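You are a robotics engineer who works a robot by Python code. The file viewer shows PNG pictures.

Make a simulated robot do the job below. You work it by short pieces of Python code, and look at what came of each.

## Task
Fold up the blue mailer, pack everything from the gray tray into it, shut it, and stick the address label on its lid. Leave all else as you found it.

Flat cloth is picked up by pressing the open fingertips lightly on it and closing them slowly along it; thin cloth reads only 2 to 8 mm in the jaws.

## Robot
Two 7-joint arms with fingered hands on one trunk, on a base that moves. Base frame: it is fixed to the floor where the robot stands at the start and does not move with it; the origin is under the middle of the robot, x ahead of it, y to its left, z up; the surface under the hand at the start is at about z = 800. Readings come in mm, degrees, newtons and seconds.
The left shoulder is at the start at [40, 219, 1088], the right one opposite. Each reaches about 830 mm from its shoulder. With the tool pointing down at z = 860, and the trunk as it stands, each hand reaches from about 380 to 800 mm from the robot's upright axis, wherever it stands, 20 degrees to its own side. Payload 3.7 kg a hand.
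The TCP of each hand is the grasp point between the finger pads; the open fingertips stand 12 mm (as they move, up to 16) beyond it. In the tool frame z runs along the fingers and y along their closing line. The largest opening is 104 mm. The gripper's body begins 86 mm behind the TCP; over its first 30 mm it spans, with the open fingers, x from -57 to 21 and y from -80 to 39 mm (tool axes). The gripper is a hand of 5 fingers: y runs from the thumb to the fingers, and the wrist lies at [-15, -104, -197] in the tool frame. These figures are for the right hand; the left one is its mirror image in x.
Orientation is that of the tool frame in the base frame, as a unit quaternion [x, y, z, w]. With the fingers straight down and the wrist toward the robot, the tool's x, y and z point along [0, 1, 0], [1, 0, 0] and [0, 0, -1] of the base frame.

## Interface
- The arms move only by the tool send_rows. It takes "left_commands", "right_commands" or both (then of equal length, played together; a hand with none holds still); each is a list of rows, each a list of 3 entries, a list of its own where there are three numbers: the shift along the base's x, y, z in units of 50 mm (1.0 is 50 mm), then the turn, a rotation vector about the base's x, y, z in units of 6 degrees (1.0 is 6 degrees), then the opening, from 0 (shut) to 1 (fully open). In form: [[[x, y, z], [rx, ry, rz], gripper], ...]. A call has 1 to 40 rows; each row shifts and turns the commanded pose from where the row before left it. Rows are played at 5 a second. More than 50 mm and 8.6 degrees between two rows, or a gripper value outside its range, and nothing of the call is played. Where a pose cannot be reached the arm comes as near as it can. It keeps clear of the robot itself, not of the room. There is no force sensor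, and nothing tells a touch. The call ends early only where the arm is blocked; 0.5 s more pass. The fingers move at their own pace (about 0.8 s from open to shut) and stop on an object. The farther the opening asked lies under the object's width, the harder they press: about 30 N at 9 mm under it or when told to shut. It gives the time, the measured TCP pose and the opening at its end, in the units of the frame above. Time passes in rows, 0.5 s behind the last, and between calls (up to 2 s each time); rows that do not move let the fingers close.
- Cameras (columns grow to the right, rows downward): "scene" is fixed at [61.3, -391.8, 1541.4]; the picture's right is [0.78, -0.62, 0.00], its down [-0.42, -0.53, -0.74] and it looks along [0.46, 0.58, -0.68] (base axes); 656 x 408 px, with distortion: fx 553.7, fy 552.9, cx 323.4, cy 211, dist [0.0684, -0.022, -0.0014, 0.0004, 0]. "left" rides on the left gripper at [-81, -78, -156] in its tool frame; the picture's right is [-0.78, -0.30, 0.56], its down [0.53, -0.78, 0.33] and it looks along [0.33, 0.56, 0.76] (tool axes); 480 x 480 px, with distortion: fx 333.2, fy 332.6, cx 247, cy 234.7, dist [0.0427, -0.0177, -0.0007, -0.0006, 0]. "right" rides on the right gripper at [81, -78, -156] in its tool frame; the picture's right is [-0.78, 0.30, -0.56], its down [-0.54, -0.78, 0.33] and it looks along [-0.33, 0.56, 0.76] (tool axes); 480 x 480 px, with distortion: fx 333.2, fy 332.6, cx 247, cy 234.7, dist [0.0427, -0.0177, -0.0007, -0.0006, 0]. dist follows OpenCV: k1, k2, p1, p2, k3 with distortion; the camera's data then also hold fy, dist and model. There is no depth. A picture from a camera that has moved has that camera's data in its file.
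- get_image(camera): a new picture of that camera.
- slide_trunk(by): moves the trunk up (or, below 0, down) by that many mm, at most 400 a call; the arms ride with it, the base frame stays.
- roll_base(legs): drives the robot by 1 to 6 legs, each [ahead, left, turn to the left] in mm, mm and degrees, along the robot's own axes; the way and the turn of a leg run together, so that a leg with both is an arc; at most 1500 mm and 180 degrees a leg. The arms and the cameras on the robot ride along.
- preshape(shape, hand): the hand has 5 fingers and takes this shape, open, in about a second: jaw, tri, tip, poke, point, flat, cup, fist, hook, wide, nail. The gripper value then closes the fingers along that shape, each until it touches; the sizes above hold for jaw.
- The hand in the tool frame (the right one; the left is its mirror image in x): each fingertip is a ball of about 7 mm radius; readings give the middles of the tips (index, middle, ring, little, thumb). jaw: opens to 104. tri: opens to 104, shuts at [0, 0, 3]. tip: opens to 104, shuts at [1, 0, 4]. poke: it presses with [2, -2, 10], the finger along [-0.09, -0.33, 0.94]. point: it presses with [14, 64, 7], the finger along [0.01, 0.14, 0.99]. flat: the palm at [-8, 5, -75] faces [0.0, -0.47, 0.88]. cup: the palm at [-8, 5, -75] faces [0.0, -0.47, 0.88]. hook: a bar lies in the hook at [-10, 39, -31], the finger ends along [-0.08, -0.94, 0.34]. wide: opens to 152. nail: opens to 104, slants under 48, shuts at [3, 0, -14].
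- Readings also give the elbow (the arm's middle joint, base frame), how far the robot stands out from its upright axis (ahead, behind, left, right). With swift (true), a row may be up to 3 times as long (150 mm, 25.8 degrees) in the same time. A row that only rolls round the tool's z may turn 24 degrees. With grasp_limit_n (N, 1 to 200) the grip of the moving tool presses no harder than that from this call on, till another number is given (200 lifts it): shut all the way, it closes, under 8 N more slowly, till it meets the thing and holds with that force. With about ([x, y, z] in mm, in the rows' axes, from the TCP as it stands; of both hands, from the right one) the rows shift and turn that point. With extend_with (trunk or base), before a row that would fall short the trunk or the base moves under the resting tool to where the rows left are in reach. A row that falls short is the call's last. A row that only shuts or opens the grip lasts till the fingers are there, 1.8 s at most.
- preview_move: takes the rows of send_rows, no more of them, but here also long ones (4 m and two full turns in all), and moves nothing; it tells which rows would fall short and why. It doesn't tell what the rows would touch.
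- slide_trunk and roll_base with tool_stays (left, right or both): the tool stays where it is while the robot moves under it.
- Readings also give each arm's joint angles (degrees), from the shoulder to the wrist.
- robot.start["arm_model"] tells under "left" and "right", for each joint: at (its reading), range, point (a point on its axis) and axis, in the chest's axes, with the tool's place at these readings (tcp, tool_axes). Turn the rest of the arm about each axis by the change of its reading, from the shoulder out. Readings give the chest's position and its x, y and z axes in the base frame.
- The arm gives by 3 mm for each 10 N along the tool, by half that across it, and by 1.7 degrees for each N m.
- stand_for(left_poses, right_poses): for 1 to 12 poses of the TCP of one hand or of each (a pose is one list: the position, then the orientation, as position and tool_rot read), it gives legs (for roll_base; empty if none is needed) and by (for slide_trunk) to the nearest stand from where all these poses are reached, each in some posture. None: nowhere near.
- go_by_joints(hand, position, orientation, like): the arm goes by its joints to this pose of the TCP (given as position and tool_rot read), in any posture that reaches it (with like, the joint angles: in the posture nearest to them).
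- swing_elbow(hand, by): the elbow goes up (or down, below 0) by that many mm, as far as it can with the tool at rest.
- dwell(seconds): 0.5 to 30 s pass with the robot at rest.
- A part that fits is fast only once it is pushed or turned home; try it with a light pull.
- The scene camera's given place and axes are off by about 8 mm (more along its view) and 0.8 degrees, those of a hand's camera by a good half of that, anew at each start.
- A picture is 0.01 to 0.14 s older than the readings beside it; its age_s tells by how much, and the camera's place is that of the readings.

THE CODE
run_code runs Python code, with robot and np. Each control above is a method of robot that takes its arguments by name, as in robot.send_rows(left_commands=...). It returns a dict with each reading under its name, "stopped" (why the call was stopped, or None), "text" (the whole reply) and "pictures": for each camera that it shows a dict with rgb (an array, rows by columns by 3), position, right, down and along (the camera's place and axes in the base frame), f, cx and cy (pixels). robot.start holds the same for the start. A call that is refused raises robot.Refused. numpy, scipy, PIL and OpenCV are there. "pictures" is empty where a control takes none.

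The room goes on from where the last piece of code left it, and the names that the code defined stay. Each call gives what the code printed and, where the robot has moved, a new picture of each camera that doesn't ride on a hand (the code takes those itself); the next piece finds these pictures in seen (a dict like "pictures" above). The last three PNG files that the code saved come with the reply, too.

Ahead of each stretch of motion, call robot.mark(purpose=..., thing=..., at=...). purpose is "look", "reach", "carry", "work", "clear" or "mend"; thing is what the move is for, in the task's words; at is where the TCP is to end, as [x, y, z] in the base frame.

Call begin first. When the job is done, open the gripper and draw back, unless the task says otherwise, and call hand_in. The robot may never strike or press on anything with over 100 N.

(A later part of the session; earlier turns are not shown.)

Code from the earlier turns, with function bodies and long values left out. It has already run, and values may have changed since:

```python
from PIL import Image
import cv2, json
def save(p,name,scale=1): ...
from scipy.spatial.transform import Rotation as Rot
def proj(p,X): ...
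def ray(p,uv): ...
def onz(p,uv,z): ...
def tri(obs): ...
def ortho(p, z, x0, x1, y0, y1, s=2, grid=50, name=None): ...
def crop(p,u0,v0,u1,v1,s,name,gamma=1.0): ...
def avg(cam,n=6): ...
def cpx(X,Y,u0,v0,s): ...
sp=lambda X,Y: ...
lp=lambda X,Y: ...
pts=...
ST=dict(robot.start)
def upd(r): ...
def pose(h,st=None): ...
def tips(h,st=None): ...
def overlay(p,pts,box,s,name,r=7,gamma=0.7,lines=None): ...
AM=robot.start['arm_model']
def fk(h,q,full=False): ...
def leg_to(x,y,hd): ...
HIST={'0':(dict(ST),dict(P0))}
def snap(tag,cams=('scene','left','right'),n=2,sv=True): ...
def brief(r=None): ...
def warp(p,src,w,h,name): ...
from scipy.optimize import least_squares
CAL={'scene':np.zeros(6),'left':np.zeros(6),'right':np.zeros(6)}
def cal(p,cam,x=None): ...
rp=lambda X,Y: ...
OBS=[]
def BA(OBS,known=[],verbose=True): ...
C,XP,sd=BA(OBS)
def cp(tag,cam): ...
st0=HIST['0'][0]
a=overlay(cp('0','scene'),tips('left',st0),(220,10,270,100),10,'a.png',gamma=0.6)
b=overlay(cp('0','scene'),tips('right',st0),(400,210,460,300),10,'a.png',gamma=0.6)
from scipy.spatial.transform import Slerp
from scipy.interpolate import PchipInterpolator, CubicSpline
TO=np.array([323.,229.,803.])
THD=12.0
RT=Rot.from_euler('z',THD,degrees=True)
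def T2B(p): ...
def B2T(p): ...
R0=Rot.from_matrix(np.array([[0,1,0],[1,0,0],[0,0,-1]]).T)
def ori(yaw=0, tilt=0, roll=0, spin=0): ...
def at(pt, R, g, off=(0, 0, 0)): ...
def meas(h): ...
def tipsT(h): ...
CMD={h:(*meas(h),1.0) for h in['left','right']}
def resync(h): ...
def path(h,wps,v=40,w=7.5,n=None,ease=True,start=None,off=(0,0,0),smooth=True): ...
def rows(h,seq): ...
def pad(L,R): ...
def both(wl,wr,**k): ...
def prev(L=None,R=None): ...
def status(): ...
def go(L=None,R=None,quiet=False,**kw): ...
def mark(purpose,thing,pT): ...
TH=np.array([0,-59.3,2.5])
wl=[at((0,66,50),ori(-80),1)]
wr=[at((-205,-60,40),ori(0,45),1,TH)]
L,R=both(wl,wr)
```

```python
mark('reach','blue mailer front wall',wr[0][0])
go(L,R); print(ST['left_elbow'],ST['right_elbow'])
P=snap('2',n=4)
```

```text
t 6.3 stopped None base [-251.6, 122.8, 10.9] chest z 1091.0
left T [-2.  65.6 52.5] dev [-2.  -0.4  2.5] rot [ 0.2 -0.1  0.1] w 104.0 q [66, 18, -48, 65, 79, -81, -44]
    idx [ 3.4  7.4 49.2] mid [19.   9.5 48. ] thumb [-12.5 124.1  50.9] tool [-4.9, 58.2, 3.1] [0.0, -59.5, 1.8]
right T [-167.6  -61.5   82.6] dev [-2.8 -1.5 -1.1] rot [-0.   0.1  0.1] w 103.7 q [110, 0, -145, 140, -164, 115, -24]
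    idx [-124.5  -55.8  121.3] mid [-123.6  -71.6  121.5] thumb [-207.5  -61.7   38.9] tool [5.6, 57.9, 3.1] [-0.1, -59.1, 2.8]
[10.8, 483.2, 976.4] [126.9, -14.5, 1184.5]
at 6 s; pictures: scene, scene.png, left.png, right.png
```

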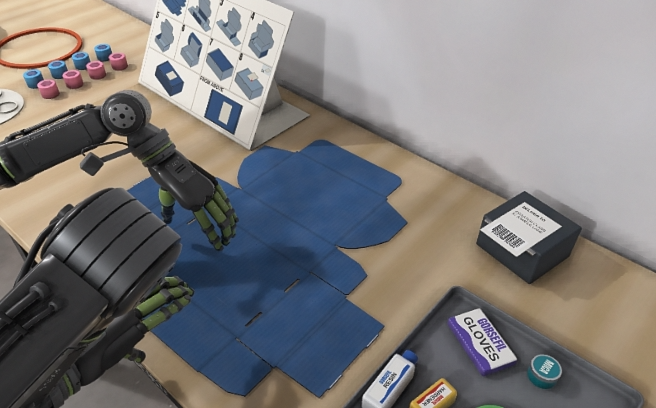

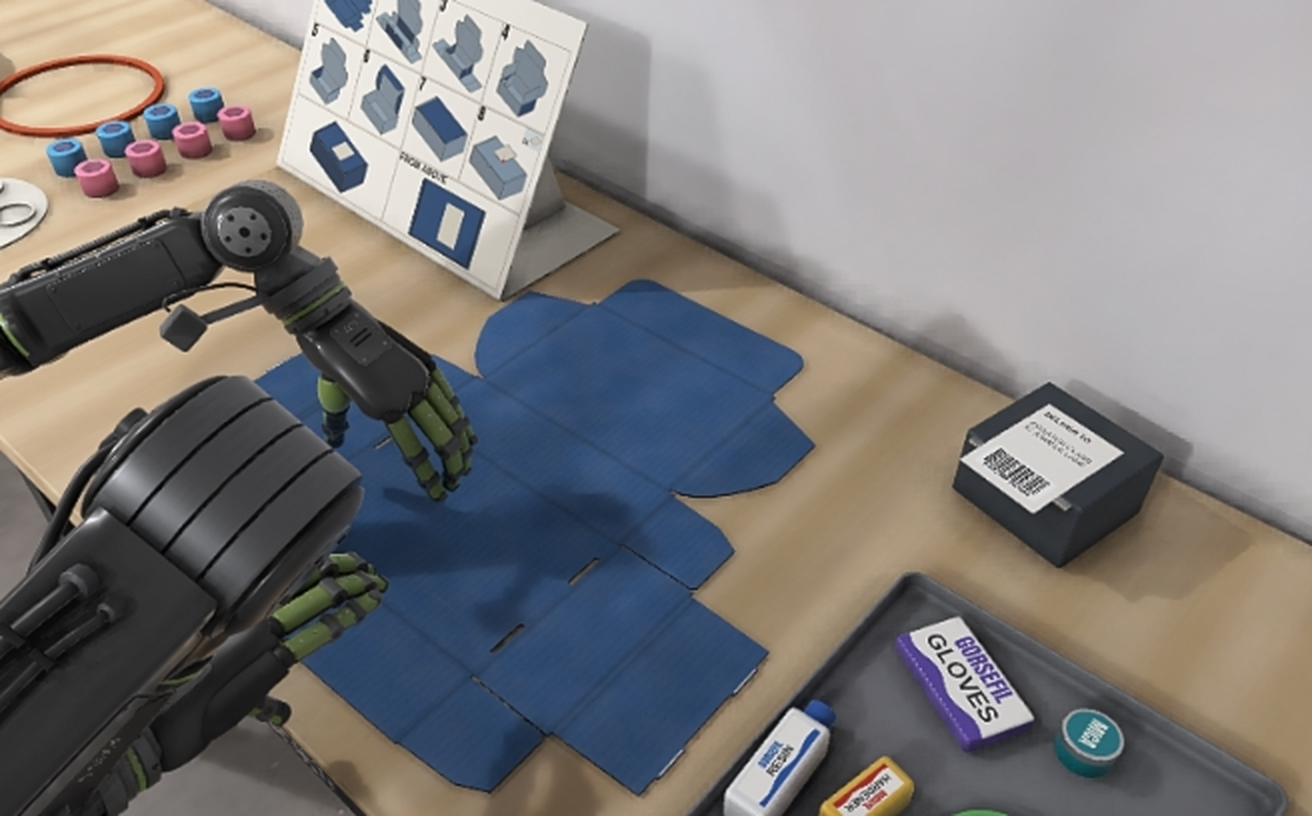

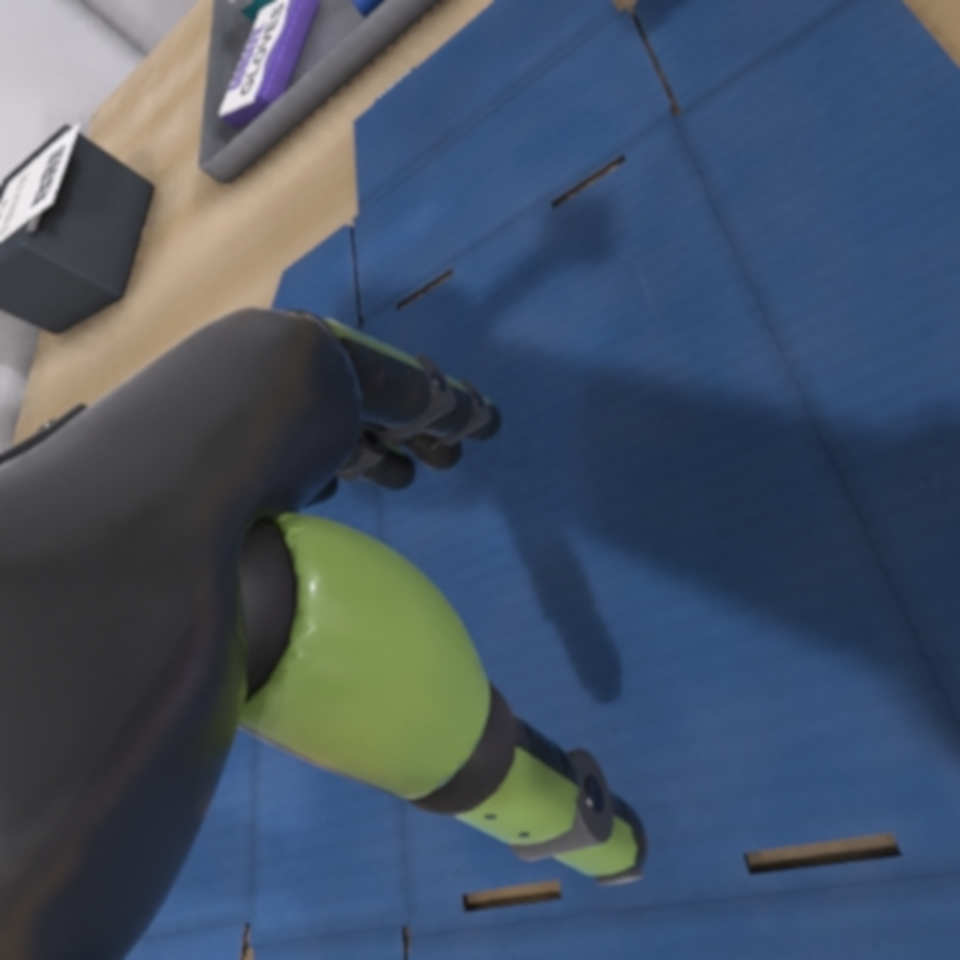

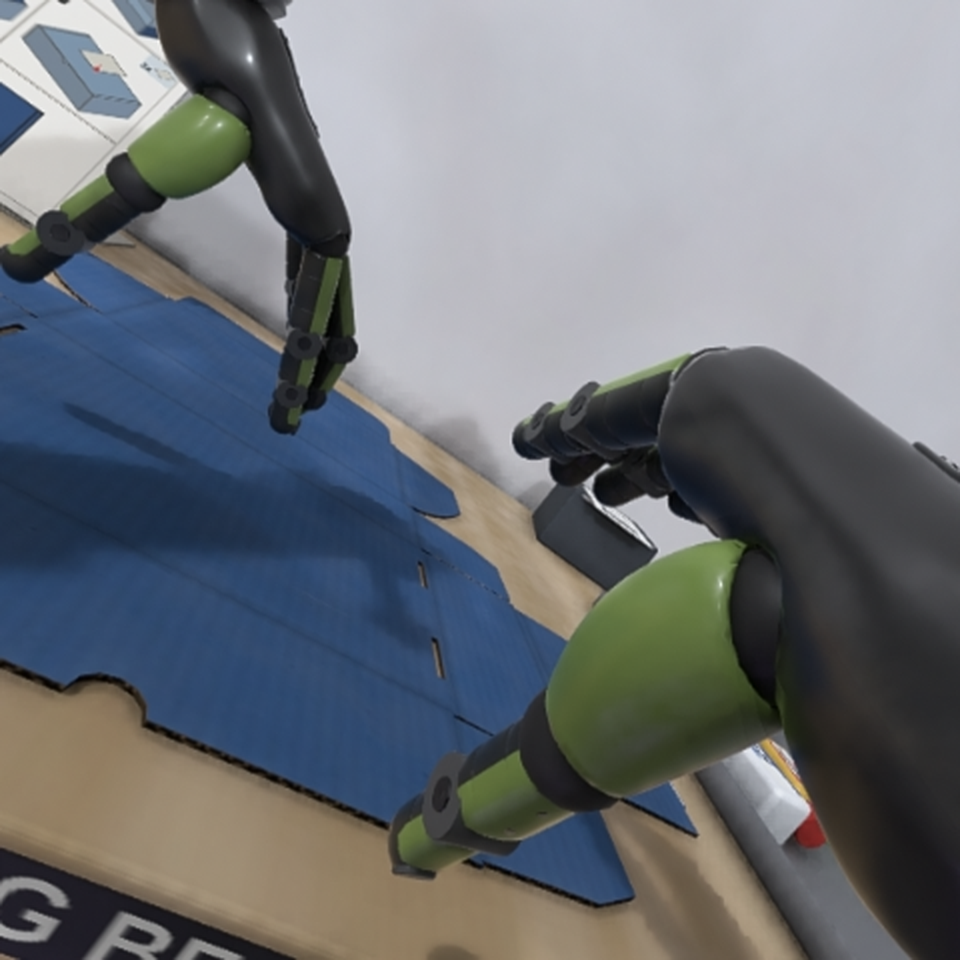

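```python
P2={c:avg(c,8) for c in ['scene','left','right']}; HIST['2']=(dict(ST),P2)
crop(P2['right'],0,300,330,480,4.5,'a.png',0.7)
overlay(cp('2','right'),tips('left'),(0,0,200,240),5,'b.png',gamma=0.6)
crop(P2['left'],100,0,480,480,2.8,'c.png',0.7);
```

```text
at 6 s; pictures: a.png, b.png, c.png
```

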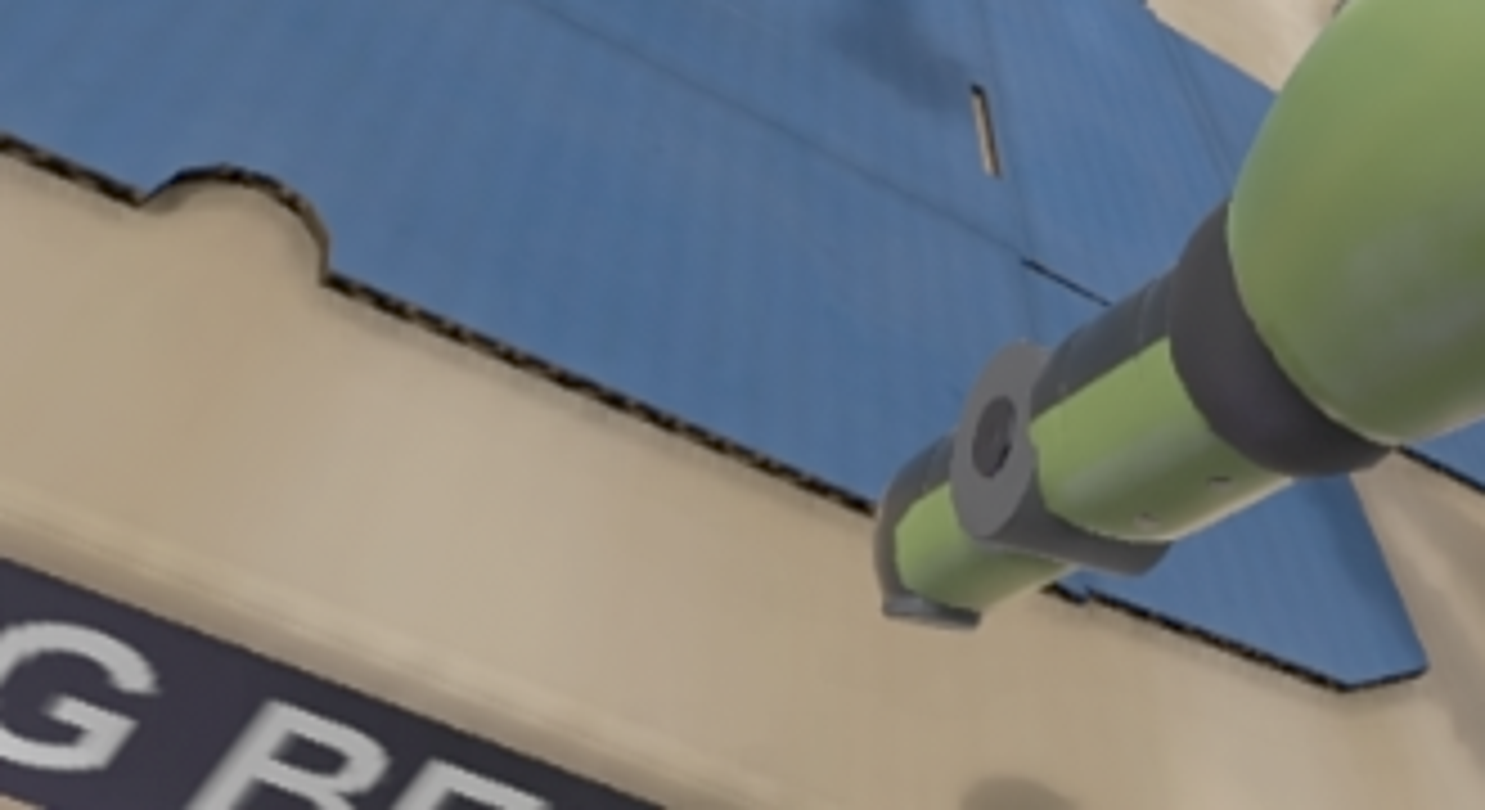

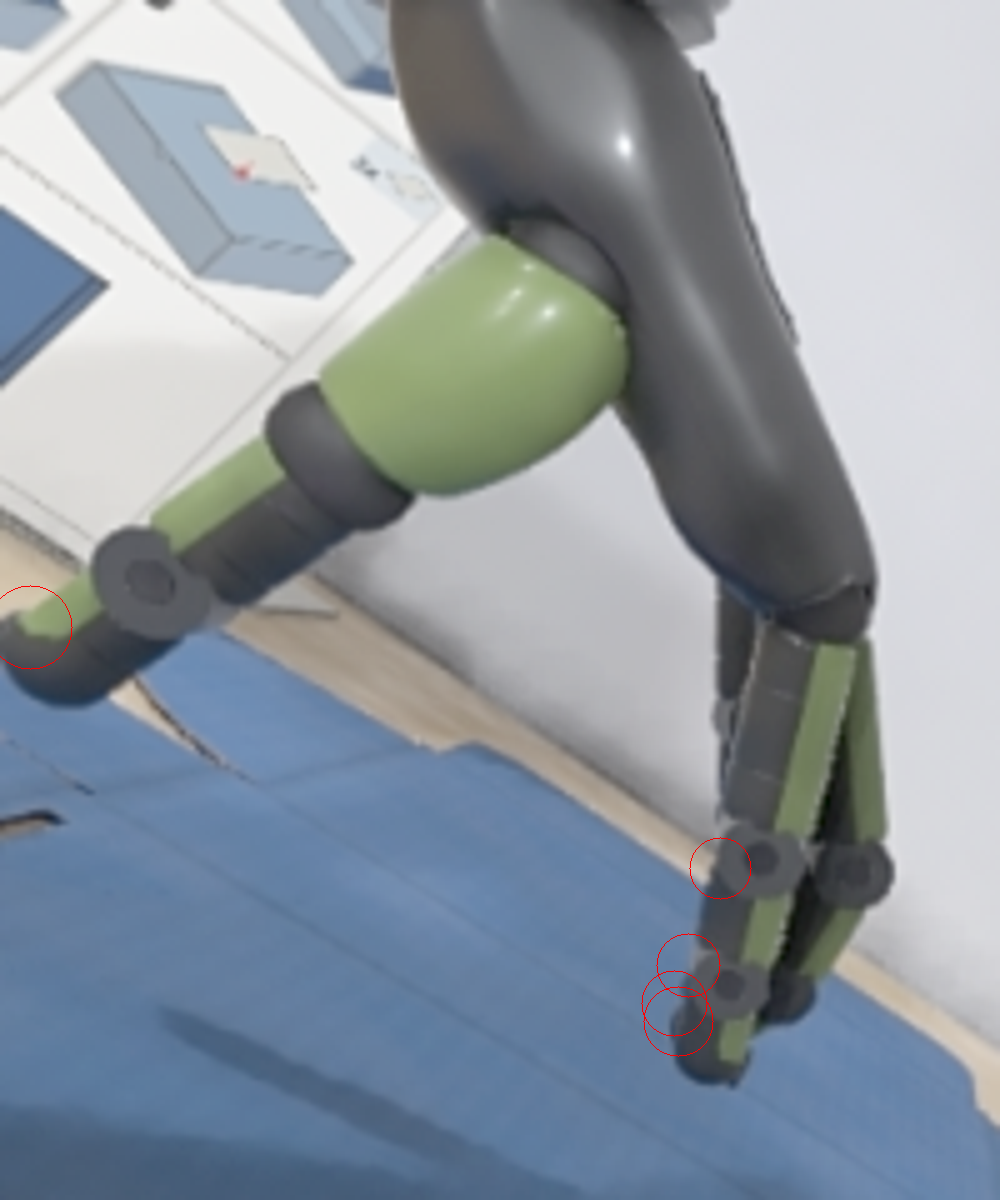

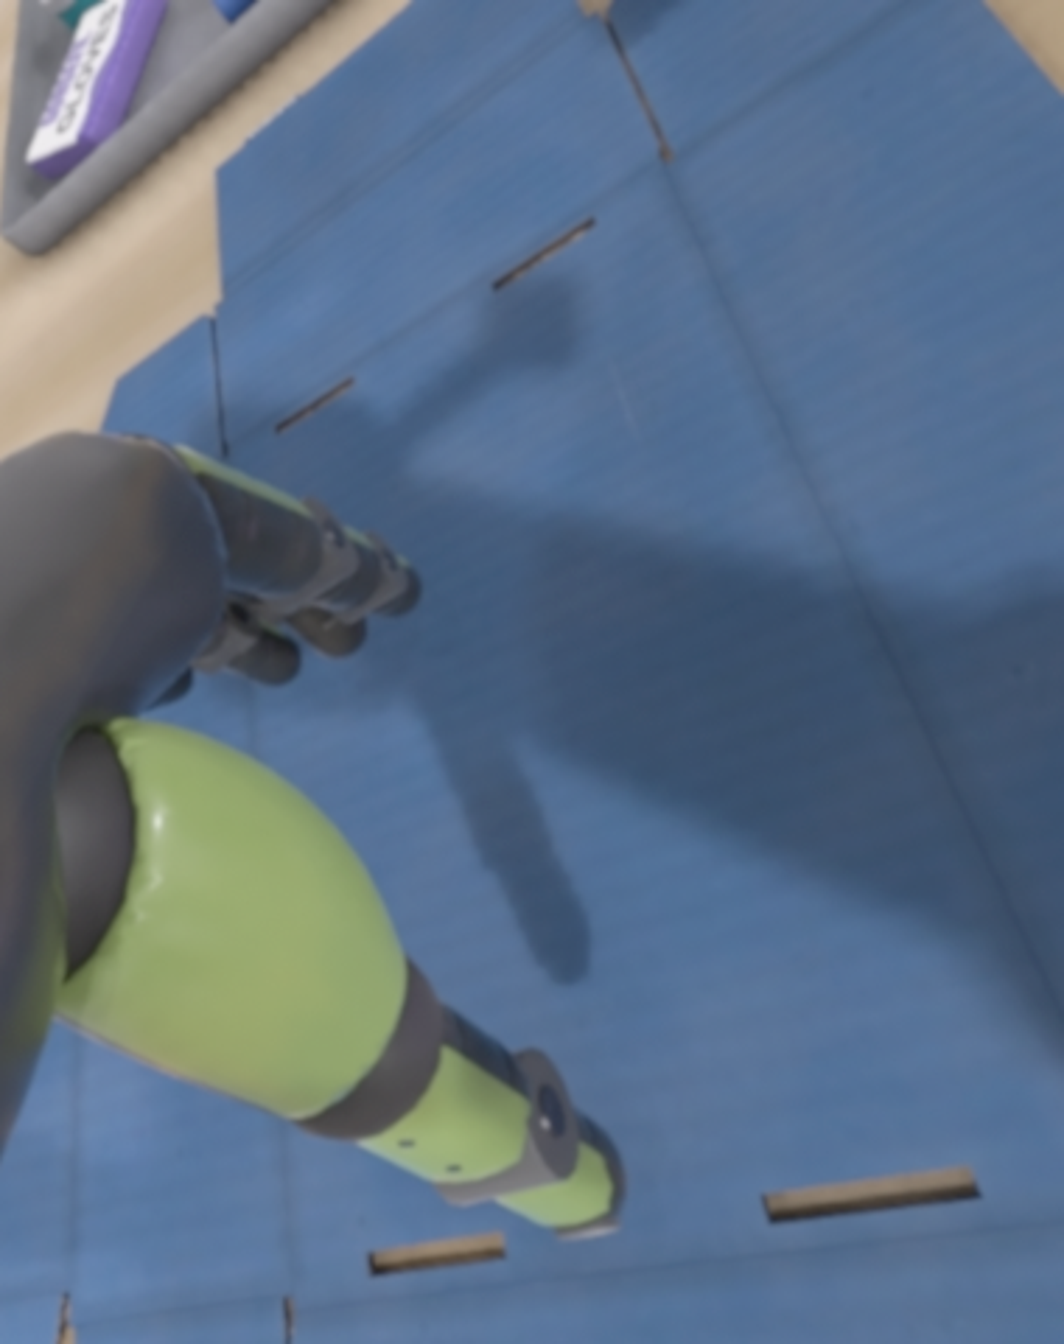

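```python
l2=lambda X,Y: cpx(X,Y,100,0,2.8); r2=lambda X,Y: cpx(X,Y,0,300,4.5); r2b=lambda X,Y: cpx(X,Y,0,0,5)
for k,v in {'sRB':(216,172),'bFR':(668,160),'bBR':(226,457),'eFR1':(607,16),'eBR2':(117,381),'eBR1':(210,314),'slRF2':(594,220),'slRF1':(494,287),'slRB2':(353,381),'slRB1':(276,431),'slLB1':(370,1264),'slLB2':(505,1245),'slLF1':(766,1208),'slLF2':(978,1183),'bBL':(289,1298),'nL':(66,1294)}.items(): OBS.append(('2','left',k,l2(*v)))
for k,v in {'labFL':(77,129),'dispFLb':(122,294),'dispFRb':(155,186),'glBL':(219,115)}.items(): OBS.append(('2','left',k,lp(*v)))
for k,v in {'slLF1':(412,484),'slLF2':(349,526),'ntL':(318,803),'ntR':(356,833)}.items(): OBS.append(('0','scene',k,sp(*v)))
for k,v in {'ntL':(143,196),'ntR':(328,271),'eFR2':(1427,665),'eFR3':(1350,682),'eFR4':(1085,595),'bFR':(1025,260),'slRF1':(975,86),'slRF2':(994,176)}.items(): OBS.append(('2','right',k,r2(*v)))
for k,v in {'sRF':(697,834),'bBR':(421,548),'slRB1':(421,561),'slRB2':(426,588),'nR':(414,509),'fR1':(453,492),'lR':(389,439),'dispFLb':(535,538)}.items(): OBS.append(('2','right',k,lp(*v)))
for k,v in {'bBL':(95,794),'nL':(250,781),'slLB1':(56,815)}.items(): OBS.append(('2','right',k,r2b(*v)))
st2=HIST['2'][0]
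KN=[('2','right',tips('left',st2)[0],r2b(708,1048),2.0),('2','right',tips('left',st2)[4],r2b(55,655),2.5),
    ('2','right',tips('right',st2)[0],lp(533,442),4),('2','left',tips('left',st2)[0],lp(482,420),4),
    ('2','scene',tips('left',st2)[0],lp(437,492),1.5),('0','scene',tips('left',st0)[4],cpx(168,730,220,10,10),1.5),('0','scene',tips('right',st0)[4],cpx(225,675,400,210,10),1.5)]
C,XP,sd=BA(OBS,KN); CAL.update(C)
for k in XP: print(k,np.round(B2T(XP[k]),1),[float(np.round(np.linalg.norm(proj(cp(t,c),XP[k])[0]-uv),1)) for t,c,n,uv in OBS if n==k])
for t,c,X,uv,s in KN: print(t,c,proj(cp(t,c),X)-uv)
print(sd[18:24])
```

```text
scene [-3.6  -5.01  9.2  -0.49 -0.29 -0.57] [2.49 2.85 1.31 0.16 0.13 0.09]
left [-2.31  4.19 11.8  -0.06 -0.48 -0.21] [1.03 1.18 0.5  0.15 0.13 0.06]
right [-6.37  0.52 -1.33  0.37  0.63  0.07] [1.09 1.17 0.66 0.12 0.1  0.08]
rms 2.397949886136531
bBL [ 89.4 139.1  -2.4] [0.9, 0.4, 0.4, 1.0, 0.9]
bBR [  89.5 -121.1   -1.9] [0.5, 0.2, 0.1, 0.7]
bFR [ -85.9 -121.7   -2.2] [1.7, 1.5, 0.1, 0.4]
sLF [-78.2 299.4  -1.1] [0.4, 0.2]
sLB [ 80.2 301.1  -1.5] [0.1, 0.1]
sRF [ -78.1 -284.6   -1.8] [0.2, 1.0, 0.8]
sRB [  81.2 -284.    -1.6] [0.3, 0.1, 0.2, 0.4]
eFR1 [ -87.2 -199.9   -3.9] [0.3, 0.5, 0.2]
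eFR2 [-144.3 -201.9   -2.1] [0.5, 0.2, 0.1]
eFR3 [-156.8 -176.8   -1.9] [0.6, 1.0, 0.2]
eFR4 [-162.2 -120.3   -2.5] [0.8, 0.3, 0.1]
eBL1 [ 91.  215.7   0.9] [0.2, 0.1]
eBL2 [146.7 217.7  -1.4] [0.3, 0.1, 0.1]
eBR1 [  92.9 -201.4   -2.5] [0.4, 0.2]
eBR2 [ 147.4 -200.8   -1.2] [0.4, 0.6, 0.2]
fL1 [ 2.993e+02  1.974e+02 -1.000e-01] [1.0, 0.1, 0.5]
fR1 [ 302.9 -180.7   -3.3] [0.7, 0.5, 0.5, 1.1, 2.0]
fR2 [ 239.8 -180.9   -1.1] [0.6, 0.5]
lL [331.7 130.4  -0.6] [0.4, 0.9, 2.6, 2.0]
lR [ 325.8 -112.5    0.7] [2.5, 1.3, 1.0, 4.6]
nL [165.9 131.6  -1.5] [0.3, 1.0, 1.1, 0.4, 0.4, 0.2]
nR [ 165.8 -114.3    1.6] [0.4, 1.7, 4.8]
slRB1 [  64.3 -116.6   -0.8] [0.2, 0.9, 0.1, 0.8]
slRB2 [  29.9 -117.5   -1.7] [0.5, 0.2, 0.3, 0.7]
slRF1 [ -26.7 -116.5   -1.4] [0.3, 0.3, 0.4, 0.4]
slRF2 [ -61.4 -117.1   -1.5] [0.4, 0.0, 0.2, 0.3]
slLB1 [ 63.7 135.   -1.6] [0.0, 2.1, 0.1, 0.3]
slLB2 [ 29.  135.1  -2.3] [0.4, 0.1]
labBL [ 408.4 -343.8   74.9] [0.1, 0.3, 0.4]
labBR [ 394.8 -420.2   73.2] [0.1, 0.3, 0.2]
labFL [ 296.6 -319.2   73.3] [0.6, 1.3, 0.6, 37.7]
labFR [ 284.5 -394.    68.9] [0.2, 0.2]
dispBL [ 441.4 -331.3   71.5] [0.2, 0.4, 0.9]
dispFLb [ 335.5 -306.8    0.9] [0.3, 1.1, 0.6, 1.1, 0.7]
dispFRb [ 310.9 -421.4   -0.7] [0.4, 0.6, 0.4]
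glBL [ 196.5 -386.1   16.4] [0.7, 0.4, 0.0]
glBR [ 149.9 -471.6   17.3] [0.2, 0.2]
shBR [265.7 208.7   1.8] [0.5, 0.3]
slLF1 [-26.6 134.9  -2.6] [0.1, 0.6]
slLF2 [-62.1 135.3  -2.7] [0.0, 0.0]
ntL [-162.1   21.1   -3.4] [0.3, 0.1]
ntR [-161.    -1.5   -4. ] [0.2, 0.1]
2 right [[ 1.40686854 -2.22291101]]
2 right [[ 3.75552301 -2.13261132]]
2 right [[ 1.04576013 -1.87976203]]
2 left [[-7.05895823  1.52204926]]
2 scene [[ 1.00294377 -1.24598111]]
0 scene [[ 1.85536934 -0.68726237]]
0 scene [[ 2.18391726 -0.46109212]]
[0.87520128 0.60510296 0.85508442 0.86982905 0.84798089 0.8893744 ]
at 6 s; pictures: none, as the robot has not moved
```

```python
OBS=[o for o in OBS if not (o[0]=='2' and o[2] in('labFL','nR','lR'))]
KN=[k for k in KN if not (k[0]=='2' and k[1]=='left')]
C,XP,sd=BA(OBS,KN); CAL.update(C)
cen=np.mean([XP[k] for k in['slRB1','slRB2','slRF1','slRF2','slLB1','slLB2','slLF1','slLF2']],0)
d=sum(XP[k] for k in['slLB1','slLB2','slLF1','slLF2'])-sum(XP[k] for k in['slRB1','slRB2','slRF1','slRF2'])
print(cen,np.degrees(np.arctan2(-d[0],d[1])))
cb={h:(T2B(CMD[h][0]),RT*CMD[h][1],CMD[h][2]) for h in CMD}
TO=np.array([cen[0],cen[1],799.7]); THD=np.degrees(np.arctan2(-d[0],d[1])); RT=Rot.from_euler('z',THD,degrees=True)
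CMD={h:(B2T(cb[h][0]),RT.inv()*cb[h][1],cb[h][2]) for h in cb}
for k in XP: print(k,np.round(B2T(XP[k]),1),end='; ')
def planeview(p,o,ex,ey,x0,x1,y0,y1,s,name=None,grid=20,gamma=0.7,frame=T2B):
    # picture of plane o + x*ex + y*ey ; x to the right, y up
    xs=np.arange(x0,x1,1/s); ys=np.arange(y1,y0,-1/s); X,Y=np.meshgrid(xs,ys)
    Pw=frame(np.array(o,float)+X.reshape(-1,1)*np.array(ex,float)+Y.reshape(-1,1)*np.array(ey,float))
    uv=proj(p,Pw).reshape(X.shape+(2,)).astype(np.float32)
    im=cv2.remap((255*(p['rgb']/255.)**gamma).astype(np.uint8),uv[...,0],uv[...,1],cv2.INTER_CUBIC)
    if grid:
        gx=range(int(np.ceil(x0/grid))*grid,int(x1)+1,grid); gy=range(int(np.ceil(y0/grid))*grid,int(y1)+1,grid)
        for y in gy:
            r=int((y1-y)*s); cv2.putText(im,str(y),(2,r+4),cv2.FONT_HERSHEY_SIMPLEX,0.4,(255,255,0),1)
            for x in gx: cv2.drawMarker(im,(int((x-x0)*s),r),(255,255,0),cv2.MARKER_CROSS,5,1)
        for x in gx: cv2.putText(im,str(x),(int((x-x0)*s)-12,10),cv2.FONT_HERSHEY_SIMPLEX,0.4,(255,255,0),1)
    if name: Image.fromarray(im).save(name)
    return im
def top(p,z,v0,v1,u0,u1,s,name=None,grid=20):  # labels across are -u (to the right)
    return planeview(p,(0,0,z),(0,-1,0),(1,0,0),-u1,-u0,v0,v1,s,name,grid)
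top(cp('1','right'),1.5,-220,430,-320,200,2.2,'a.png')
top(cp('2','left'),1.5,-180,180,-310,170,3,'b.png')
pl,Rl=pose('left')
planeview(cp('2','right'),(0,0,0),(0,1,0),(0,0,-1),-90,90,-20,160,6,'c.png',10,0.6,frame=lambda X:pl+Rl.apply(X+np.array([-3,0,0])));
```

```text
scene [-3.57 -6.06  8.99 -0.56 -0.3  -0.55] [2.49 2.86 1.3  0.17 0.13 0.09]
left [-2.25  3.84 11.83 -0.1  -0.45 -0.19] [1.05 1.23 0.5  0.16 0.14 0.06]
right [-6.13  0.6  -1.22  0.37  0.58  0.05] [1.11 1.18 0.66 0.12 0.1  0.08]
rms 0.4834944620047596
[322.13970744 238.05899611 801.22603563] 12.110797873783413
bBL [ 88.4 129.8   1. ]; bBR [  88.  -130.3    1.3]; bFR [ -87.4 -130.5    1.1]; sLF [-78.9 290.3   2.3]; sLB [ 79.5 291.6   1.8]; sRF [ -79.7 -293.4    1.6]; sRB [  79.5 -293.2    1.5]; eFR1 [ -88.8 -208.7   -0.7]; eFR2 [-145.9 -210.6    1.3]; eFR3 [-158.3 -185.5    1.5]; eFR4 [-163.6 -129.     0.9]; eBL1 [ 90.1 206.3   4.2]; eBL2 [145.9 208.2   1.8]; eBR1 [  91.3 -210.7    0.6]; eBR2 [ 145.8 -210.1    1.9]; fL1 [298.5 187.6   3. ]; fR1 [ 301.2 -190.3    0. ]; fR2 [ 238.5 -190.3    1.8]; lL [330.5 120.7   2.4]; lR [ 324.3 -123.2    3. ]; nL [165.  122.2   1.7]; nR [ 166.9 -121.6    1.2]; slRB1 [  62.8 -125.7    2.5]; slRB2 [  28.4 -126.6    1.6]; slRF1 [ -28.2 -125.5    1.9]; slRF2 [ -62.9 -125.9    1.8]; slLB1 [ 62.7 125.7   1.7]; slLB2 [ 28.  125.9   1.1]; labBL [ 407.2 -353.6   77.6]; labBR [ 393.4 -430.1   75.9]; labFL [ 298.  -328.5   74.5]; labFR [ 282.9 -403.7   71.8]; dispBL [ 440.2 -341.1   74.2]; dispFLb [ 334.  -316.5    3.7]; dispFRb [ 309.1 -431.2    2.2]; glBL [ 194.6 -395.6   19.4]; glBR [ 148.  -481.    20.3]; shBR [264.8 198.9   4.9]; slLF1 [-27.6 125.8   0.9]; slLF2 [-63.1 126.3   0.8]; ntL [-1.634e+02  1.230e+01  1.000e-01]; ntR [-162.3  -10.4   -0.4];
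at 6 s; pictures: a.png, b.png, c.png
```

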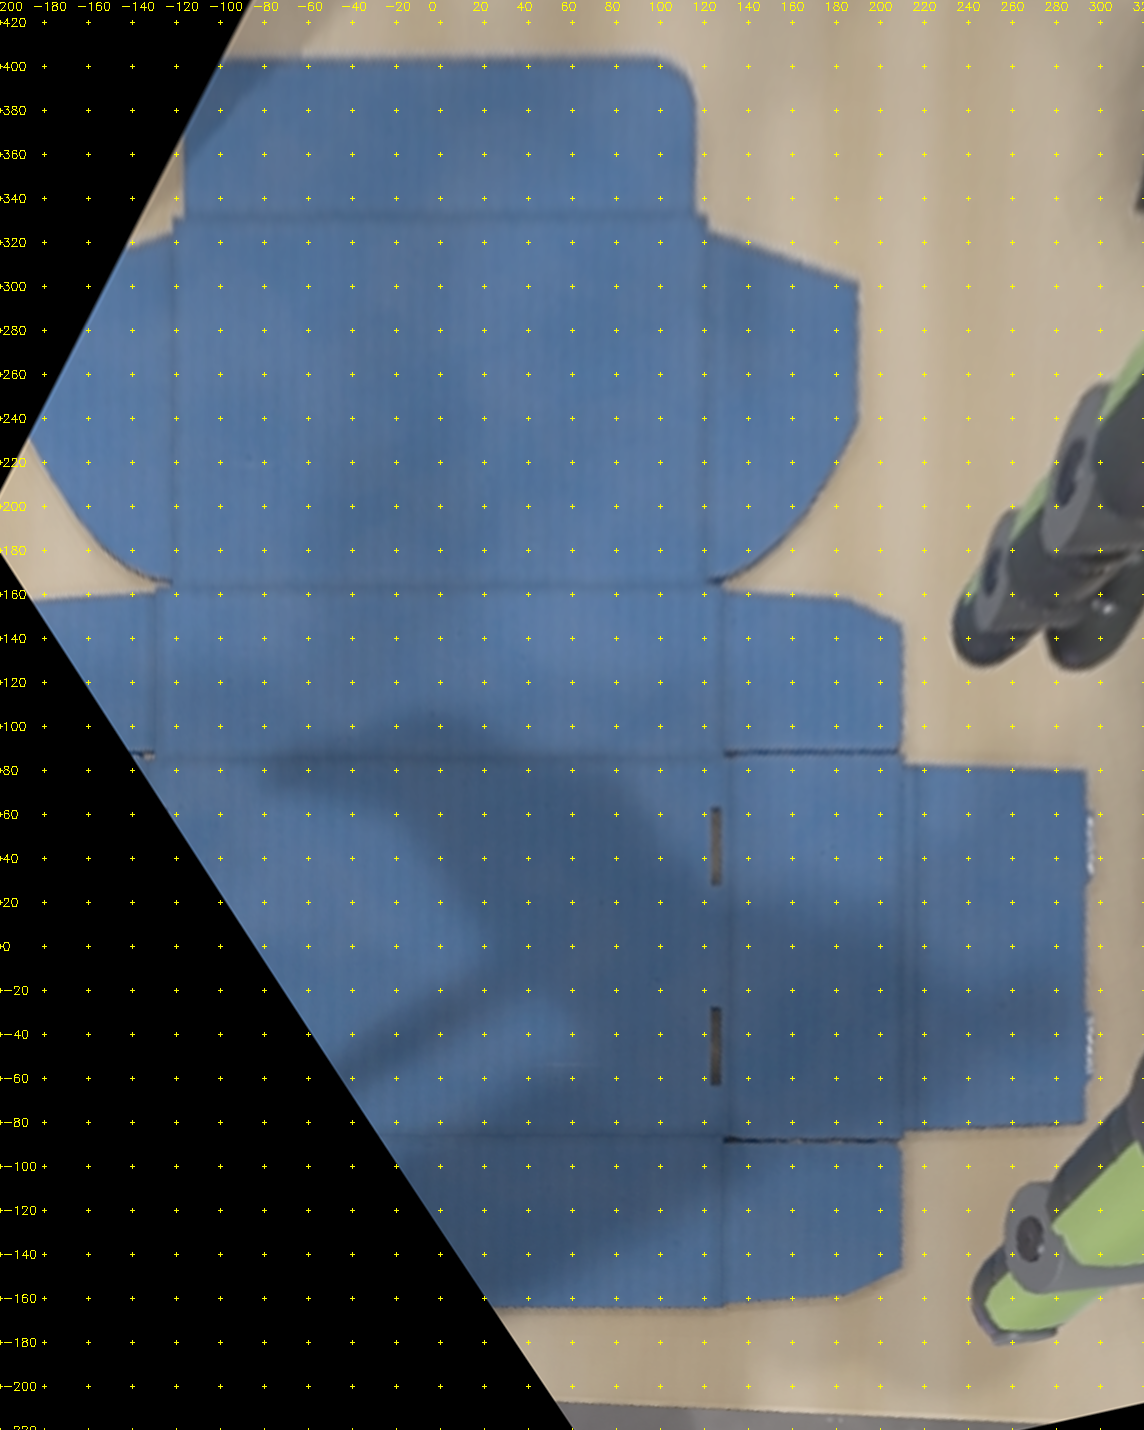

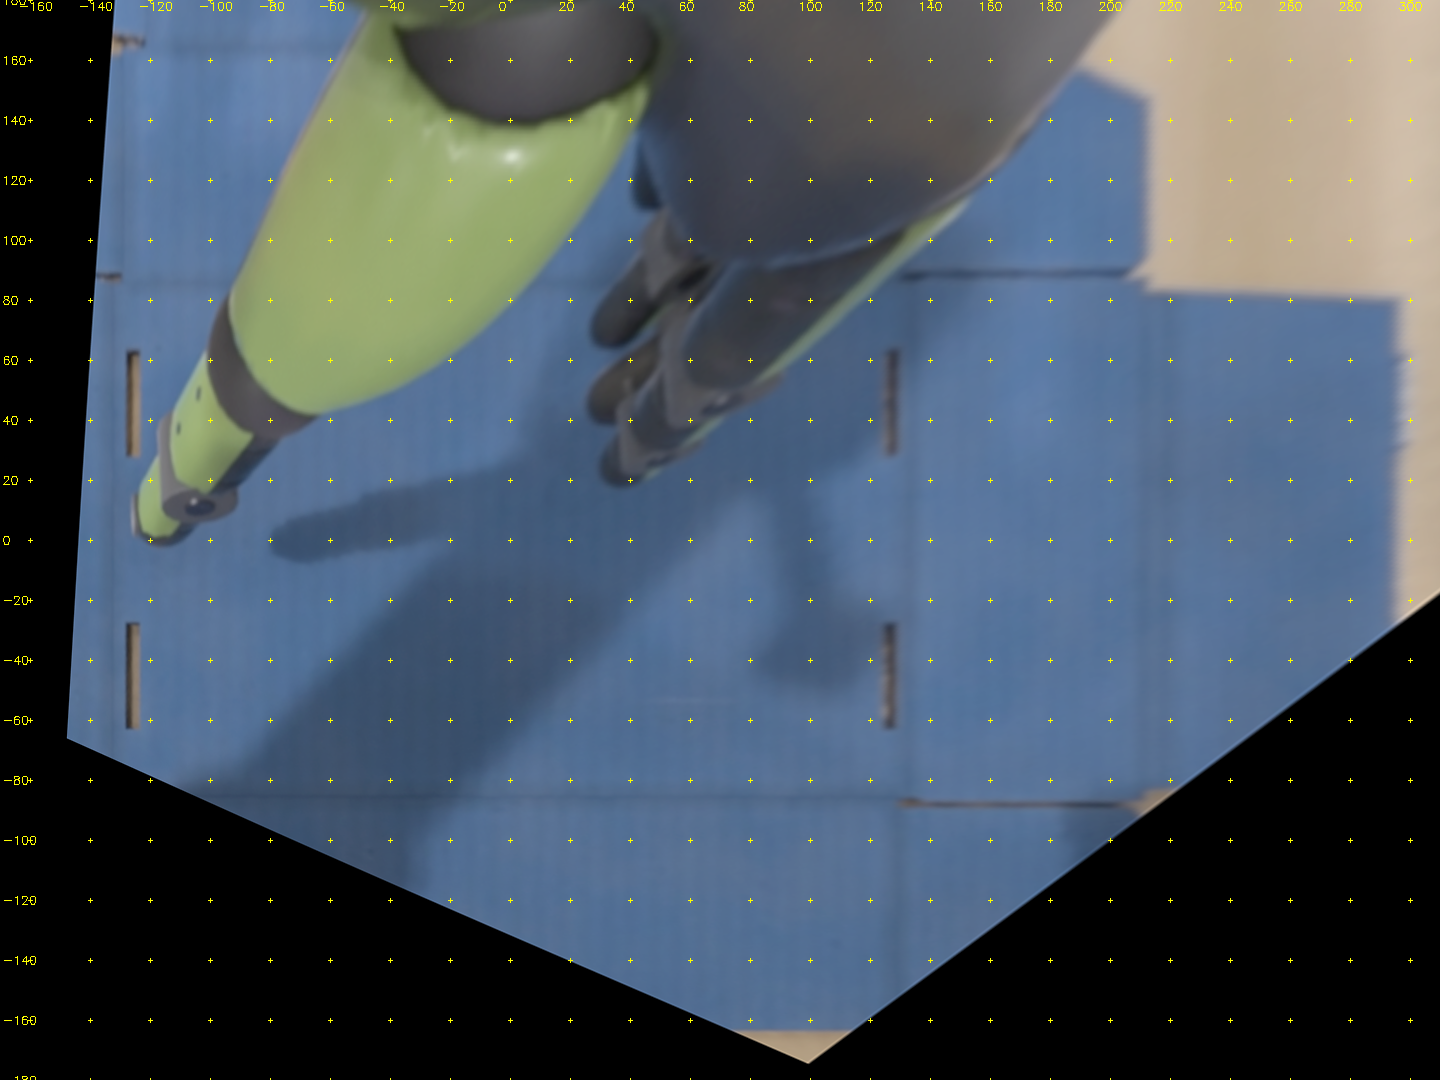

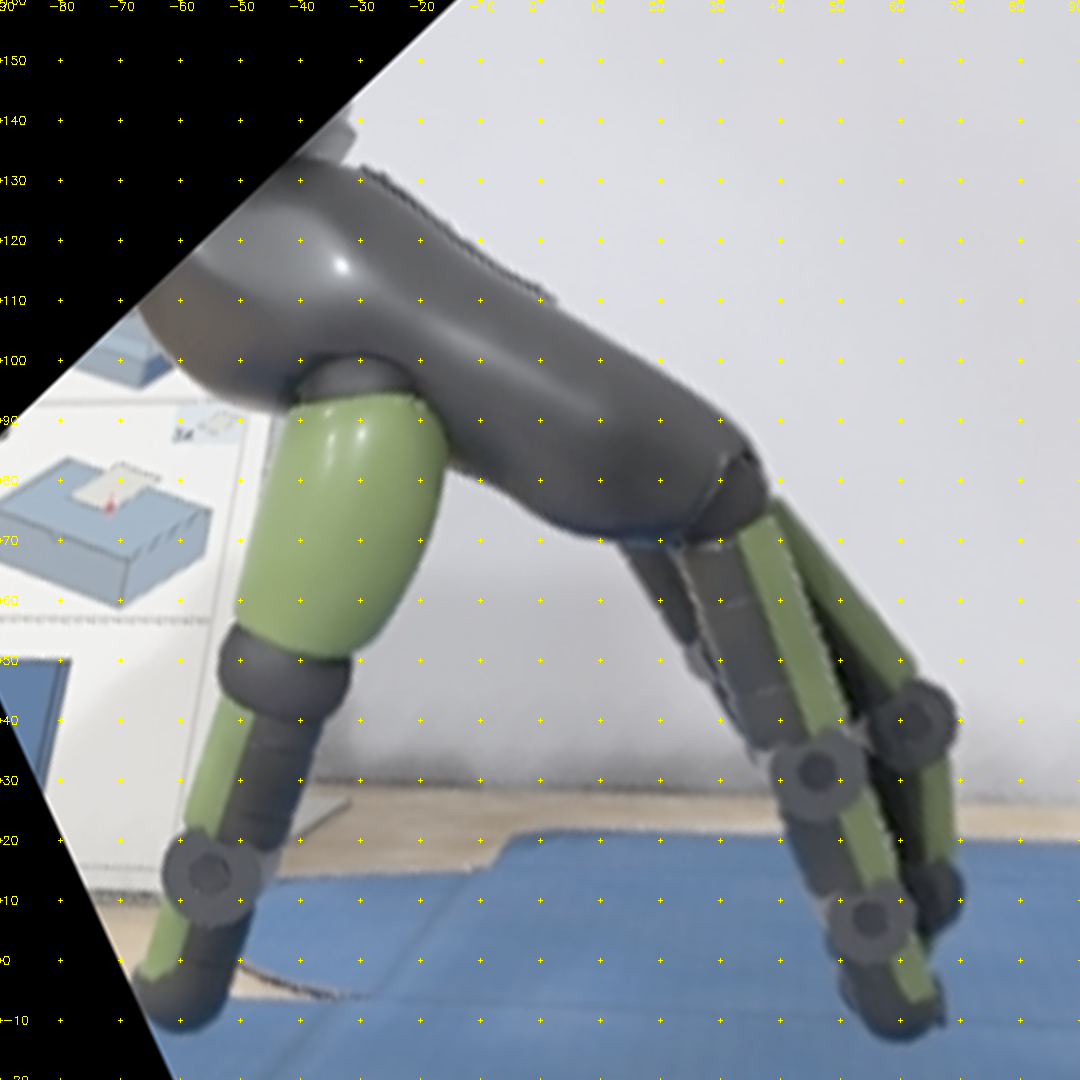

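```python
def chest(st=None):
    st=st or ST; A=np.array(st['chest axes']).T; U,_,Vt=np.linalg.svd(A); return np.array(st['chest position']),U@Vt
def chestT(v,u,z,hd=0):  # a hypothetical stand in table frame; z = chest height in base frame
    p=T2B([v,u,0]); p[2]=z; return p,(RT*Rot.from_euler('z',hd,degrees=True)).as_matrix()
def ik(h,wp,q0,ch=None,reg=0.02,qref=None):
    cpz,cR=ch or chest(); p=cR.T@(T2B(wp[0])-cpz); R=cR.T@(RT*wp[1]).as_matrix()
    lim=np.array(AM[h]['range']); qref=np.array(q0 if qref is None else qref,float)
    def res(q):
        a,b=fk(h,q); return np.r_[a-p,np.degrees(Rot.from_matrix(b@R.T).as_rotvec())*4,reg*(q-qref)]
    s=least_squares(res,np.clip(q0,lim[:,0]+.1,lim[:,1]-.1),bounds=(lim[:,0],lim[:,1]),max_nfev=60)
    _,_,P=fk(h,s.x,True)
    return s.x,np.linalg.norm(s.fun[:6]),B2T(cpz+cR@P[3]),B2T(cpz+cR@P[5])
def sols(h,wp,ch=None,n=25):
    lim=np.array(AM[h]['range']); rng=np.random.default_rng(0); out=[]
    for i in range(n):
        q,e,el,wr=ik(h,wp,rng.uniform(lim[:,0],lim[:,1]),ch,0.002)
        if e<1: out.append((np.min(np.minimum(q-lim[:,0],lim[:,1]-q)),q,el,wr))
    out.sort(key=lambda a:-a[0])
    for m,q,el,wr in out[:10]: print(round(m),np.round(q).astype(int),'elbow',np.round(el),'wrist',np.round(wr))
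print(B2T(chest()[0]))
sols('right',CMD['right'])
print()
sols('right',at((-170,-60,9),ori(0,60),1,TH))
```

```text
[-580.57683977    9.45817209  291.3       ]
5 [  55   33  -95  139  -31 -105   85] elbow [-324. -371.  131.] wrist [-379.  -83.  153.]
5 [  56   33  -96  139  -30 -105   86] elbow [-322. -370.  134.] wrist [-379.  -83.  153.]
5 [ 24  28 -66 139 -41 -88  62] elbow [-425. -347.   32.] wrist [-379.  -83.  153.]
5 [ -1  10 -42 139 -45 -66  38] elbow [-540. -255.  -23.] wrist [-379.  -83.  153.]
5 [ -13   -5  -33  139  139   52 -159] elbow [-600. -173.  -19.] wrist [-379.  -83.  153.]
5 [-20 -17 -27 139 -34 -42   5] elbow [-630. -110.    2.] wrist [-379.  -83.  153.]
5 [  13   22  -55  139  136   79 -128] elbow [-473. -317.    1.] wrist [-379.  -83.  153.]
5 [ 58  32 -98 139 151 106 -92] elbow [-316. -370.  143.] wrist [-379.  -83.  153.]
5 [  68   31 -107  139  -24 -110   97] elbow [-290. -361.  181.] wrist [-379.  -83.  153.]
0 [ 109    0 -145  139 -164  115  -25] elbow [-242. -206.  382.] wrist [-379.  -83.  153.]

19 [ 35  32 -86 125 -59 -88  86] elbow [-388. -368.   66.] wrist [-366.  -75.   70.]
19 [ 11  26 -61 125 -68 -66  75] elbow [-485. -336.    6.] wrist [-366.  -75.   70.]
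19 [  11   26  -61  125  113   67 -104] elbow [-482. -337.    7.] wrist [-366.  -75.   70.]
13 [  55   30 -107  125  129  102  -83] elbow [-322. -360.  125.] wrist [-366.  -75.   70.]
10 [ -22  -13  -23  125  115   14 -138] elbow [-645. -130.    1.] wrist [-366.  -75.   70.]
9 [  60   29 -113  125  -47 -106  100] elbow [-305. -353.  143.] wrist [-366.  -75.   70.]
8 [-23 -15 -22 125 -62 -12  38] elbow [-648. -122.    4.] wrist [-366.  -75.   70.]
6 [ -24  -17  -20  125  126   10 -151] elbow [-651. -107.   10.] wrist [-366.  -75.   70.]
5 [  65   27 -118  125  -44 -110  104] elbow [-290. -344.  160.] wrist [-366.  -75.   70.]
5 [  66   27 -118  125  -44 -110  104] elbow [-288. -343.  162.] wrist [-366.  -75.   70.]
at 6 s; pictures: none, as the robot has not moved
```

```python
def family(h,wp,ch=None,n=30):
    lim=np.array(AM[h]['range']); rng=np.random.default_rng(1); best={}
    for i in range(n):
        q,e,el,wr=ik(h,wp,rng.uniform(lim[:,0],lim[:,1]),ch,0.002)
        if e<1:
            m=np.min(np.minimum(q-lim[:,0],lim[:,1]-q)); key=('J6+' if q[5]>0 else 'J6-','J5+' if q[4]>0 else 'J5-','J7+' if q[6]>0 else 'J7-')
            if el[2]>60 and (key not in best or m>best[key][0]): best[key]=(m,q,el)
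    for k in sorted(best): m,q,el=best[k]; print('   ',k,round(m),np.round(q).astype(int),np.round(el))
for nm,wp in [('front',at((-140,-60,10),ori(0,10),1)),('front yaw30',at((-140,-60,10),ori(30,10),1)),('side',at((0,-270,10),ori(90,10),1)),('side up',at((0,-130,80),ori(90,0),1)),('hold',at((0,-60,10),ori(80,0),1)),('back',at((150,-200,10),ori(80,10),1))]:
    print(nm); family('right',wp,n=16)
```

```text
front
    ('J6+', 'J5-', 'J7-') 9 [  77   32  -99  124 -155   88  -83] [-278. -366.  225.]
    ('J6-', 'J5+', 'J7+') 20 [ 71  32 -93 124  22 -90  92] [-286. -368.  200.]
front yaw30
    ('J6+', 'J5-', 'J7-') 15 [  61   44  -79  124 -149   62 -125] [-339. -422.  177.]
    ('J6-', 'J5+', 'J7+') 20 [ 63  44 -82 124  31 -61  57] [-335. -423.  186.]
side
    ('J6+', 'J5+', 'J7+') 0 [ 90  12 147  25  77  94  57] [-240. -292.  274.]
    ('J6+', 'J5-', 'J7+') 23 [  86   28 -120   25  -15   84   73] [-264. -351.  260.]
    ('J6-', 'J5+', 'J7-') 22 [ 75  29 -69  24 119 -91 -99] [-271. -353.  224.]
    ('J6-', 'J5-', 'J7-') 8 [  79    6   86   24  -40 -107 -119] [-241. -271.  231.]
side up
    ('J6+', 'J5+', 'J7+') 1 [110 -14 146  54  75  83  60] [-247. -153.  380.]
    ('J6+', 'J5-', 'J7+') 40 [ 87  27 -86  54 -60  75 111] [-258. -342.  277.]
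    ('J6-', 'J5+', 'J7-') 39 [ 86  27 -83  53 118 -76 -68] [-258. -342.  272.]
    ('J6-', 'J5-', 'J7-') 0 [  80  -23   70   53  -38 -113 -109] [-249. -111.  246.]
hold
    ('J6+', 'J5+', 'J7+') 0 [104 -23 147  58  85  69  65] [-253. -106.  350.]
    ('J6+', 'J5-', 'J7+') 45 [ 82  22 -91  58 -64  58 125] [-251. -318.  248.]
    ('J6-', 'J5+', 'J7-') 45 [ 78  22 -83  58 108 -61 -54] [-254. -317.  231.]
    ('J6-', 'J5-', 'J7-') 0 [ 104  -23  146   58  -93  -69 -115] [-253. -104.  348.]
back
at 6 s; pictures: none, as the robot has not moved
```

```python
def fkT(h,q,ch=None):
    c,Rc=ch or chest(); p,R,P=fk(h,q,True); return B2T(c+Rc@p),RT.inv()*Rot.from_matrix(Rc@R),B2T(c+(Rc@np.array(P).T).T)
qa=np.array(ST['right_joint angles'])
up=at((-150,-130,240),ori(10,10),1)
q1,e,_,_=ik('right',up,qa); print(q1,e)
tg=at((-150,-80,130),ori(20,10),1)
q2,e,_,_=ik('right',tg,[70,35,-80,124,35,-85,75]); print(q2,e)
for a,b in[(qa,q2),(q1,q2)]:
    for s in np.linspace(0,1,9):
        p,R,P=fkT('right',a+(b-a)*s); print(np.round(p),np.round(P[5]),end=' | ')
    print()
```

```text
[ 133.42569662   49.14635858 -110.70443559  129.8609791  -105.76060139
   65.79767525 -104.55209925] 0.028445509259956456
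[ 77.35995932  44.53317226 -72.84563092 132.60351205  46.53587954
 -81.11639458  64.15033436] 0.003953685967235646
[-168.  -72.   89.] [-382.  -87.  155.] | [-244.  -79.  -10.] [-380.  -68.  168.] | [-361.  -38.  -38.] [-373.  -56.  185.] | [-442.   46.   21.] [-360.  -51.  205.] | [-429.  129.  128.] [-344.  -53.  227.] | [-330.  157.  216.] [-325.  -64.  248.] | [-207.  115.  237.] [-306.  -83.  269.] | [-135.   24.  193.] [-288. -109.  288.] | [-150.  -80.  130.] [-274. -141.  306.] | 
[-150. -130.  240.] [-282. -169.  416.] | [-217.  -24.  235.] [-279. -161.  401.] | [-261.   47.  291.] [-276. -155.  387.] | [-253.   73.  364.] [-275. -149.  372.] | [-198.   60.  405.] [-274. -145.  359.] | [-131.   26.  385.] [-273. -142.  345.] | [-90. -14. 313.] [-273. -141.  332.] | [-96. -49. 217.] [-273. -140.  319.] | [-150.  -80.  130.] [-274. -141.  306.] |
at 6 s; pictures: none, as the robot has not moved
```

```python
mark('mend','right wrist posture',tg[0])
R=path('right',[up]); prev(None,R)
if go(None,R):
    r=upd(robot.go_by_joints(hand='right',position=T2B(tg[0]).tolist(),orientation=(RT*tg[1]).as_quat().tolist(),like=[float(x) for x in q2])); CMD['right']=tg; status()
```

```text
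right hand would fall short: row 2, 3, 4, 5, 6, 7 (row 2: joint 4 at its end (1 is at the shoulder); short by 12.0 mm and 3.0 degrees; another posture of the arm reaches the last pose; with extend_with the robot looks for a place from which the rows are in reach)
right fingertips at the last pose, as now bent (base frame): [[252.0, 105.0, 1046.0], [260.0, 90.0, 1045.0], [265.0, 74.0, 1049.0], [266.0, 58.0, 1068.0], [148.0, 56.0, 1026.0]]
t 7.2 stopped None base [-251.6, 122.9, 10.9] chest z 1091.0
left T [-2.8 56.4 55.5] dev [-1.8 -0.6  2.2] rot [ 0.2 -0.1  0.1] w 104.0 q [66, 17, -48, 64, 79, -81, -44]
    idx [ 2.6 -1.8 52.2] mid [18.1  0.3 51. ] thumb [-13.1 115.   53.9] tool [-4.9, 58.2, 3.1] [0.0, -59.5, 1.8]
right T [-164.2  -81.2  109.8] dev [ -14.2   48.8 -130.2] rot [  2.4 -29.1  -8.3] w 103.7 q [120, 6, -143, 144, -161, 102, -28]
    idx [-117.6  -74.2  143.9] mid [-116.3  -89.9  144.3] thumb [-208.2  -82.7   70.3] tool [5.6, 57.9, 3.1] [-0.1, -59.1, 2.8]
t 13.3 stopped None base [-251.6, 122.9, 10.9] chest z 1087.7
left T [-3.2 56.  55. ] dev [-2.2 -1.   1.7] rot [ 0.2 -0.   0.1] w 104.0 q [66, 18, -48, 65, 79, -82, -44]
    idx [ 2.1 -2.2 51.7] mid [17.7 -0.1 50.5] thumb [-13.5 114.5  53.4] tool [-4.9, 58.2, 3.1] [0.0, -59.5, 1.8]
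right T [-150.3  -81.3  130.8] dev [-0.3 -1.3  0.8] rot [0.  0.1 0.3] w 103.7 q [77, 44, -71, 133, 48, -82, 63]
    idx [-98.2 -56.1 137.7] mid [-91.9 -70.7 137.4] thumb [-204.4 -101.4  117.9] tool [5.6, 57.9, 3.1] [-0.1, -59.1, 2.8]
at 13 s; pictures: scene
```

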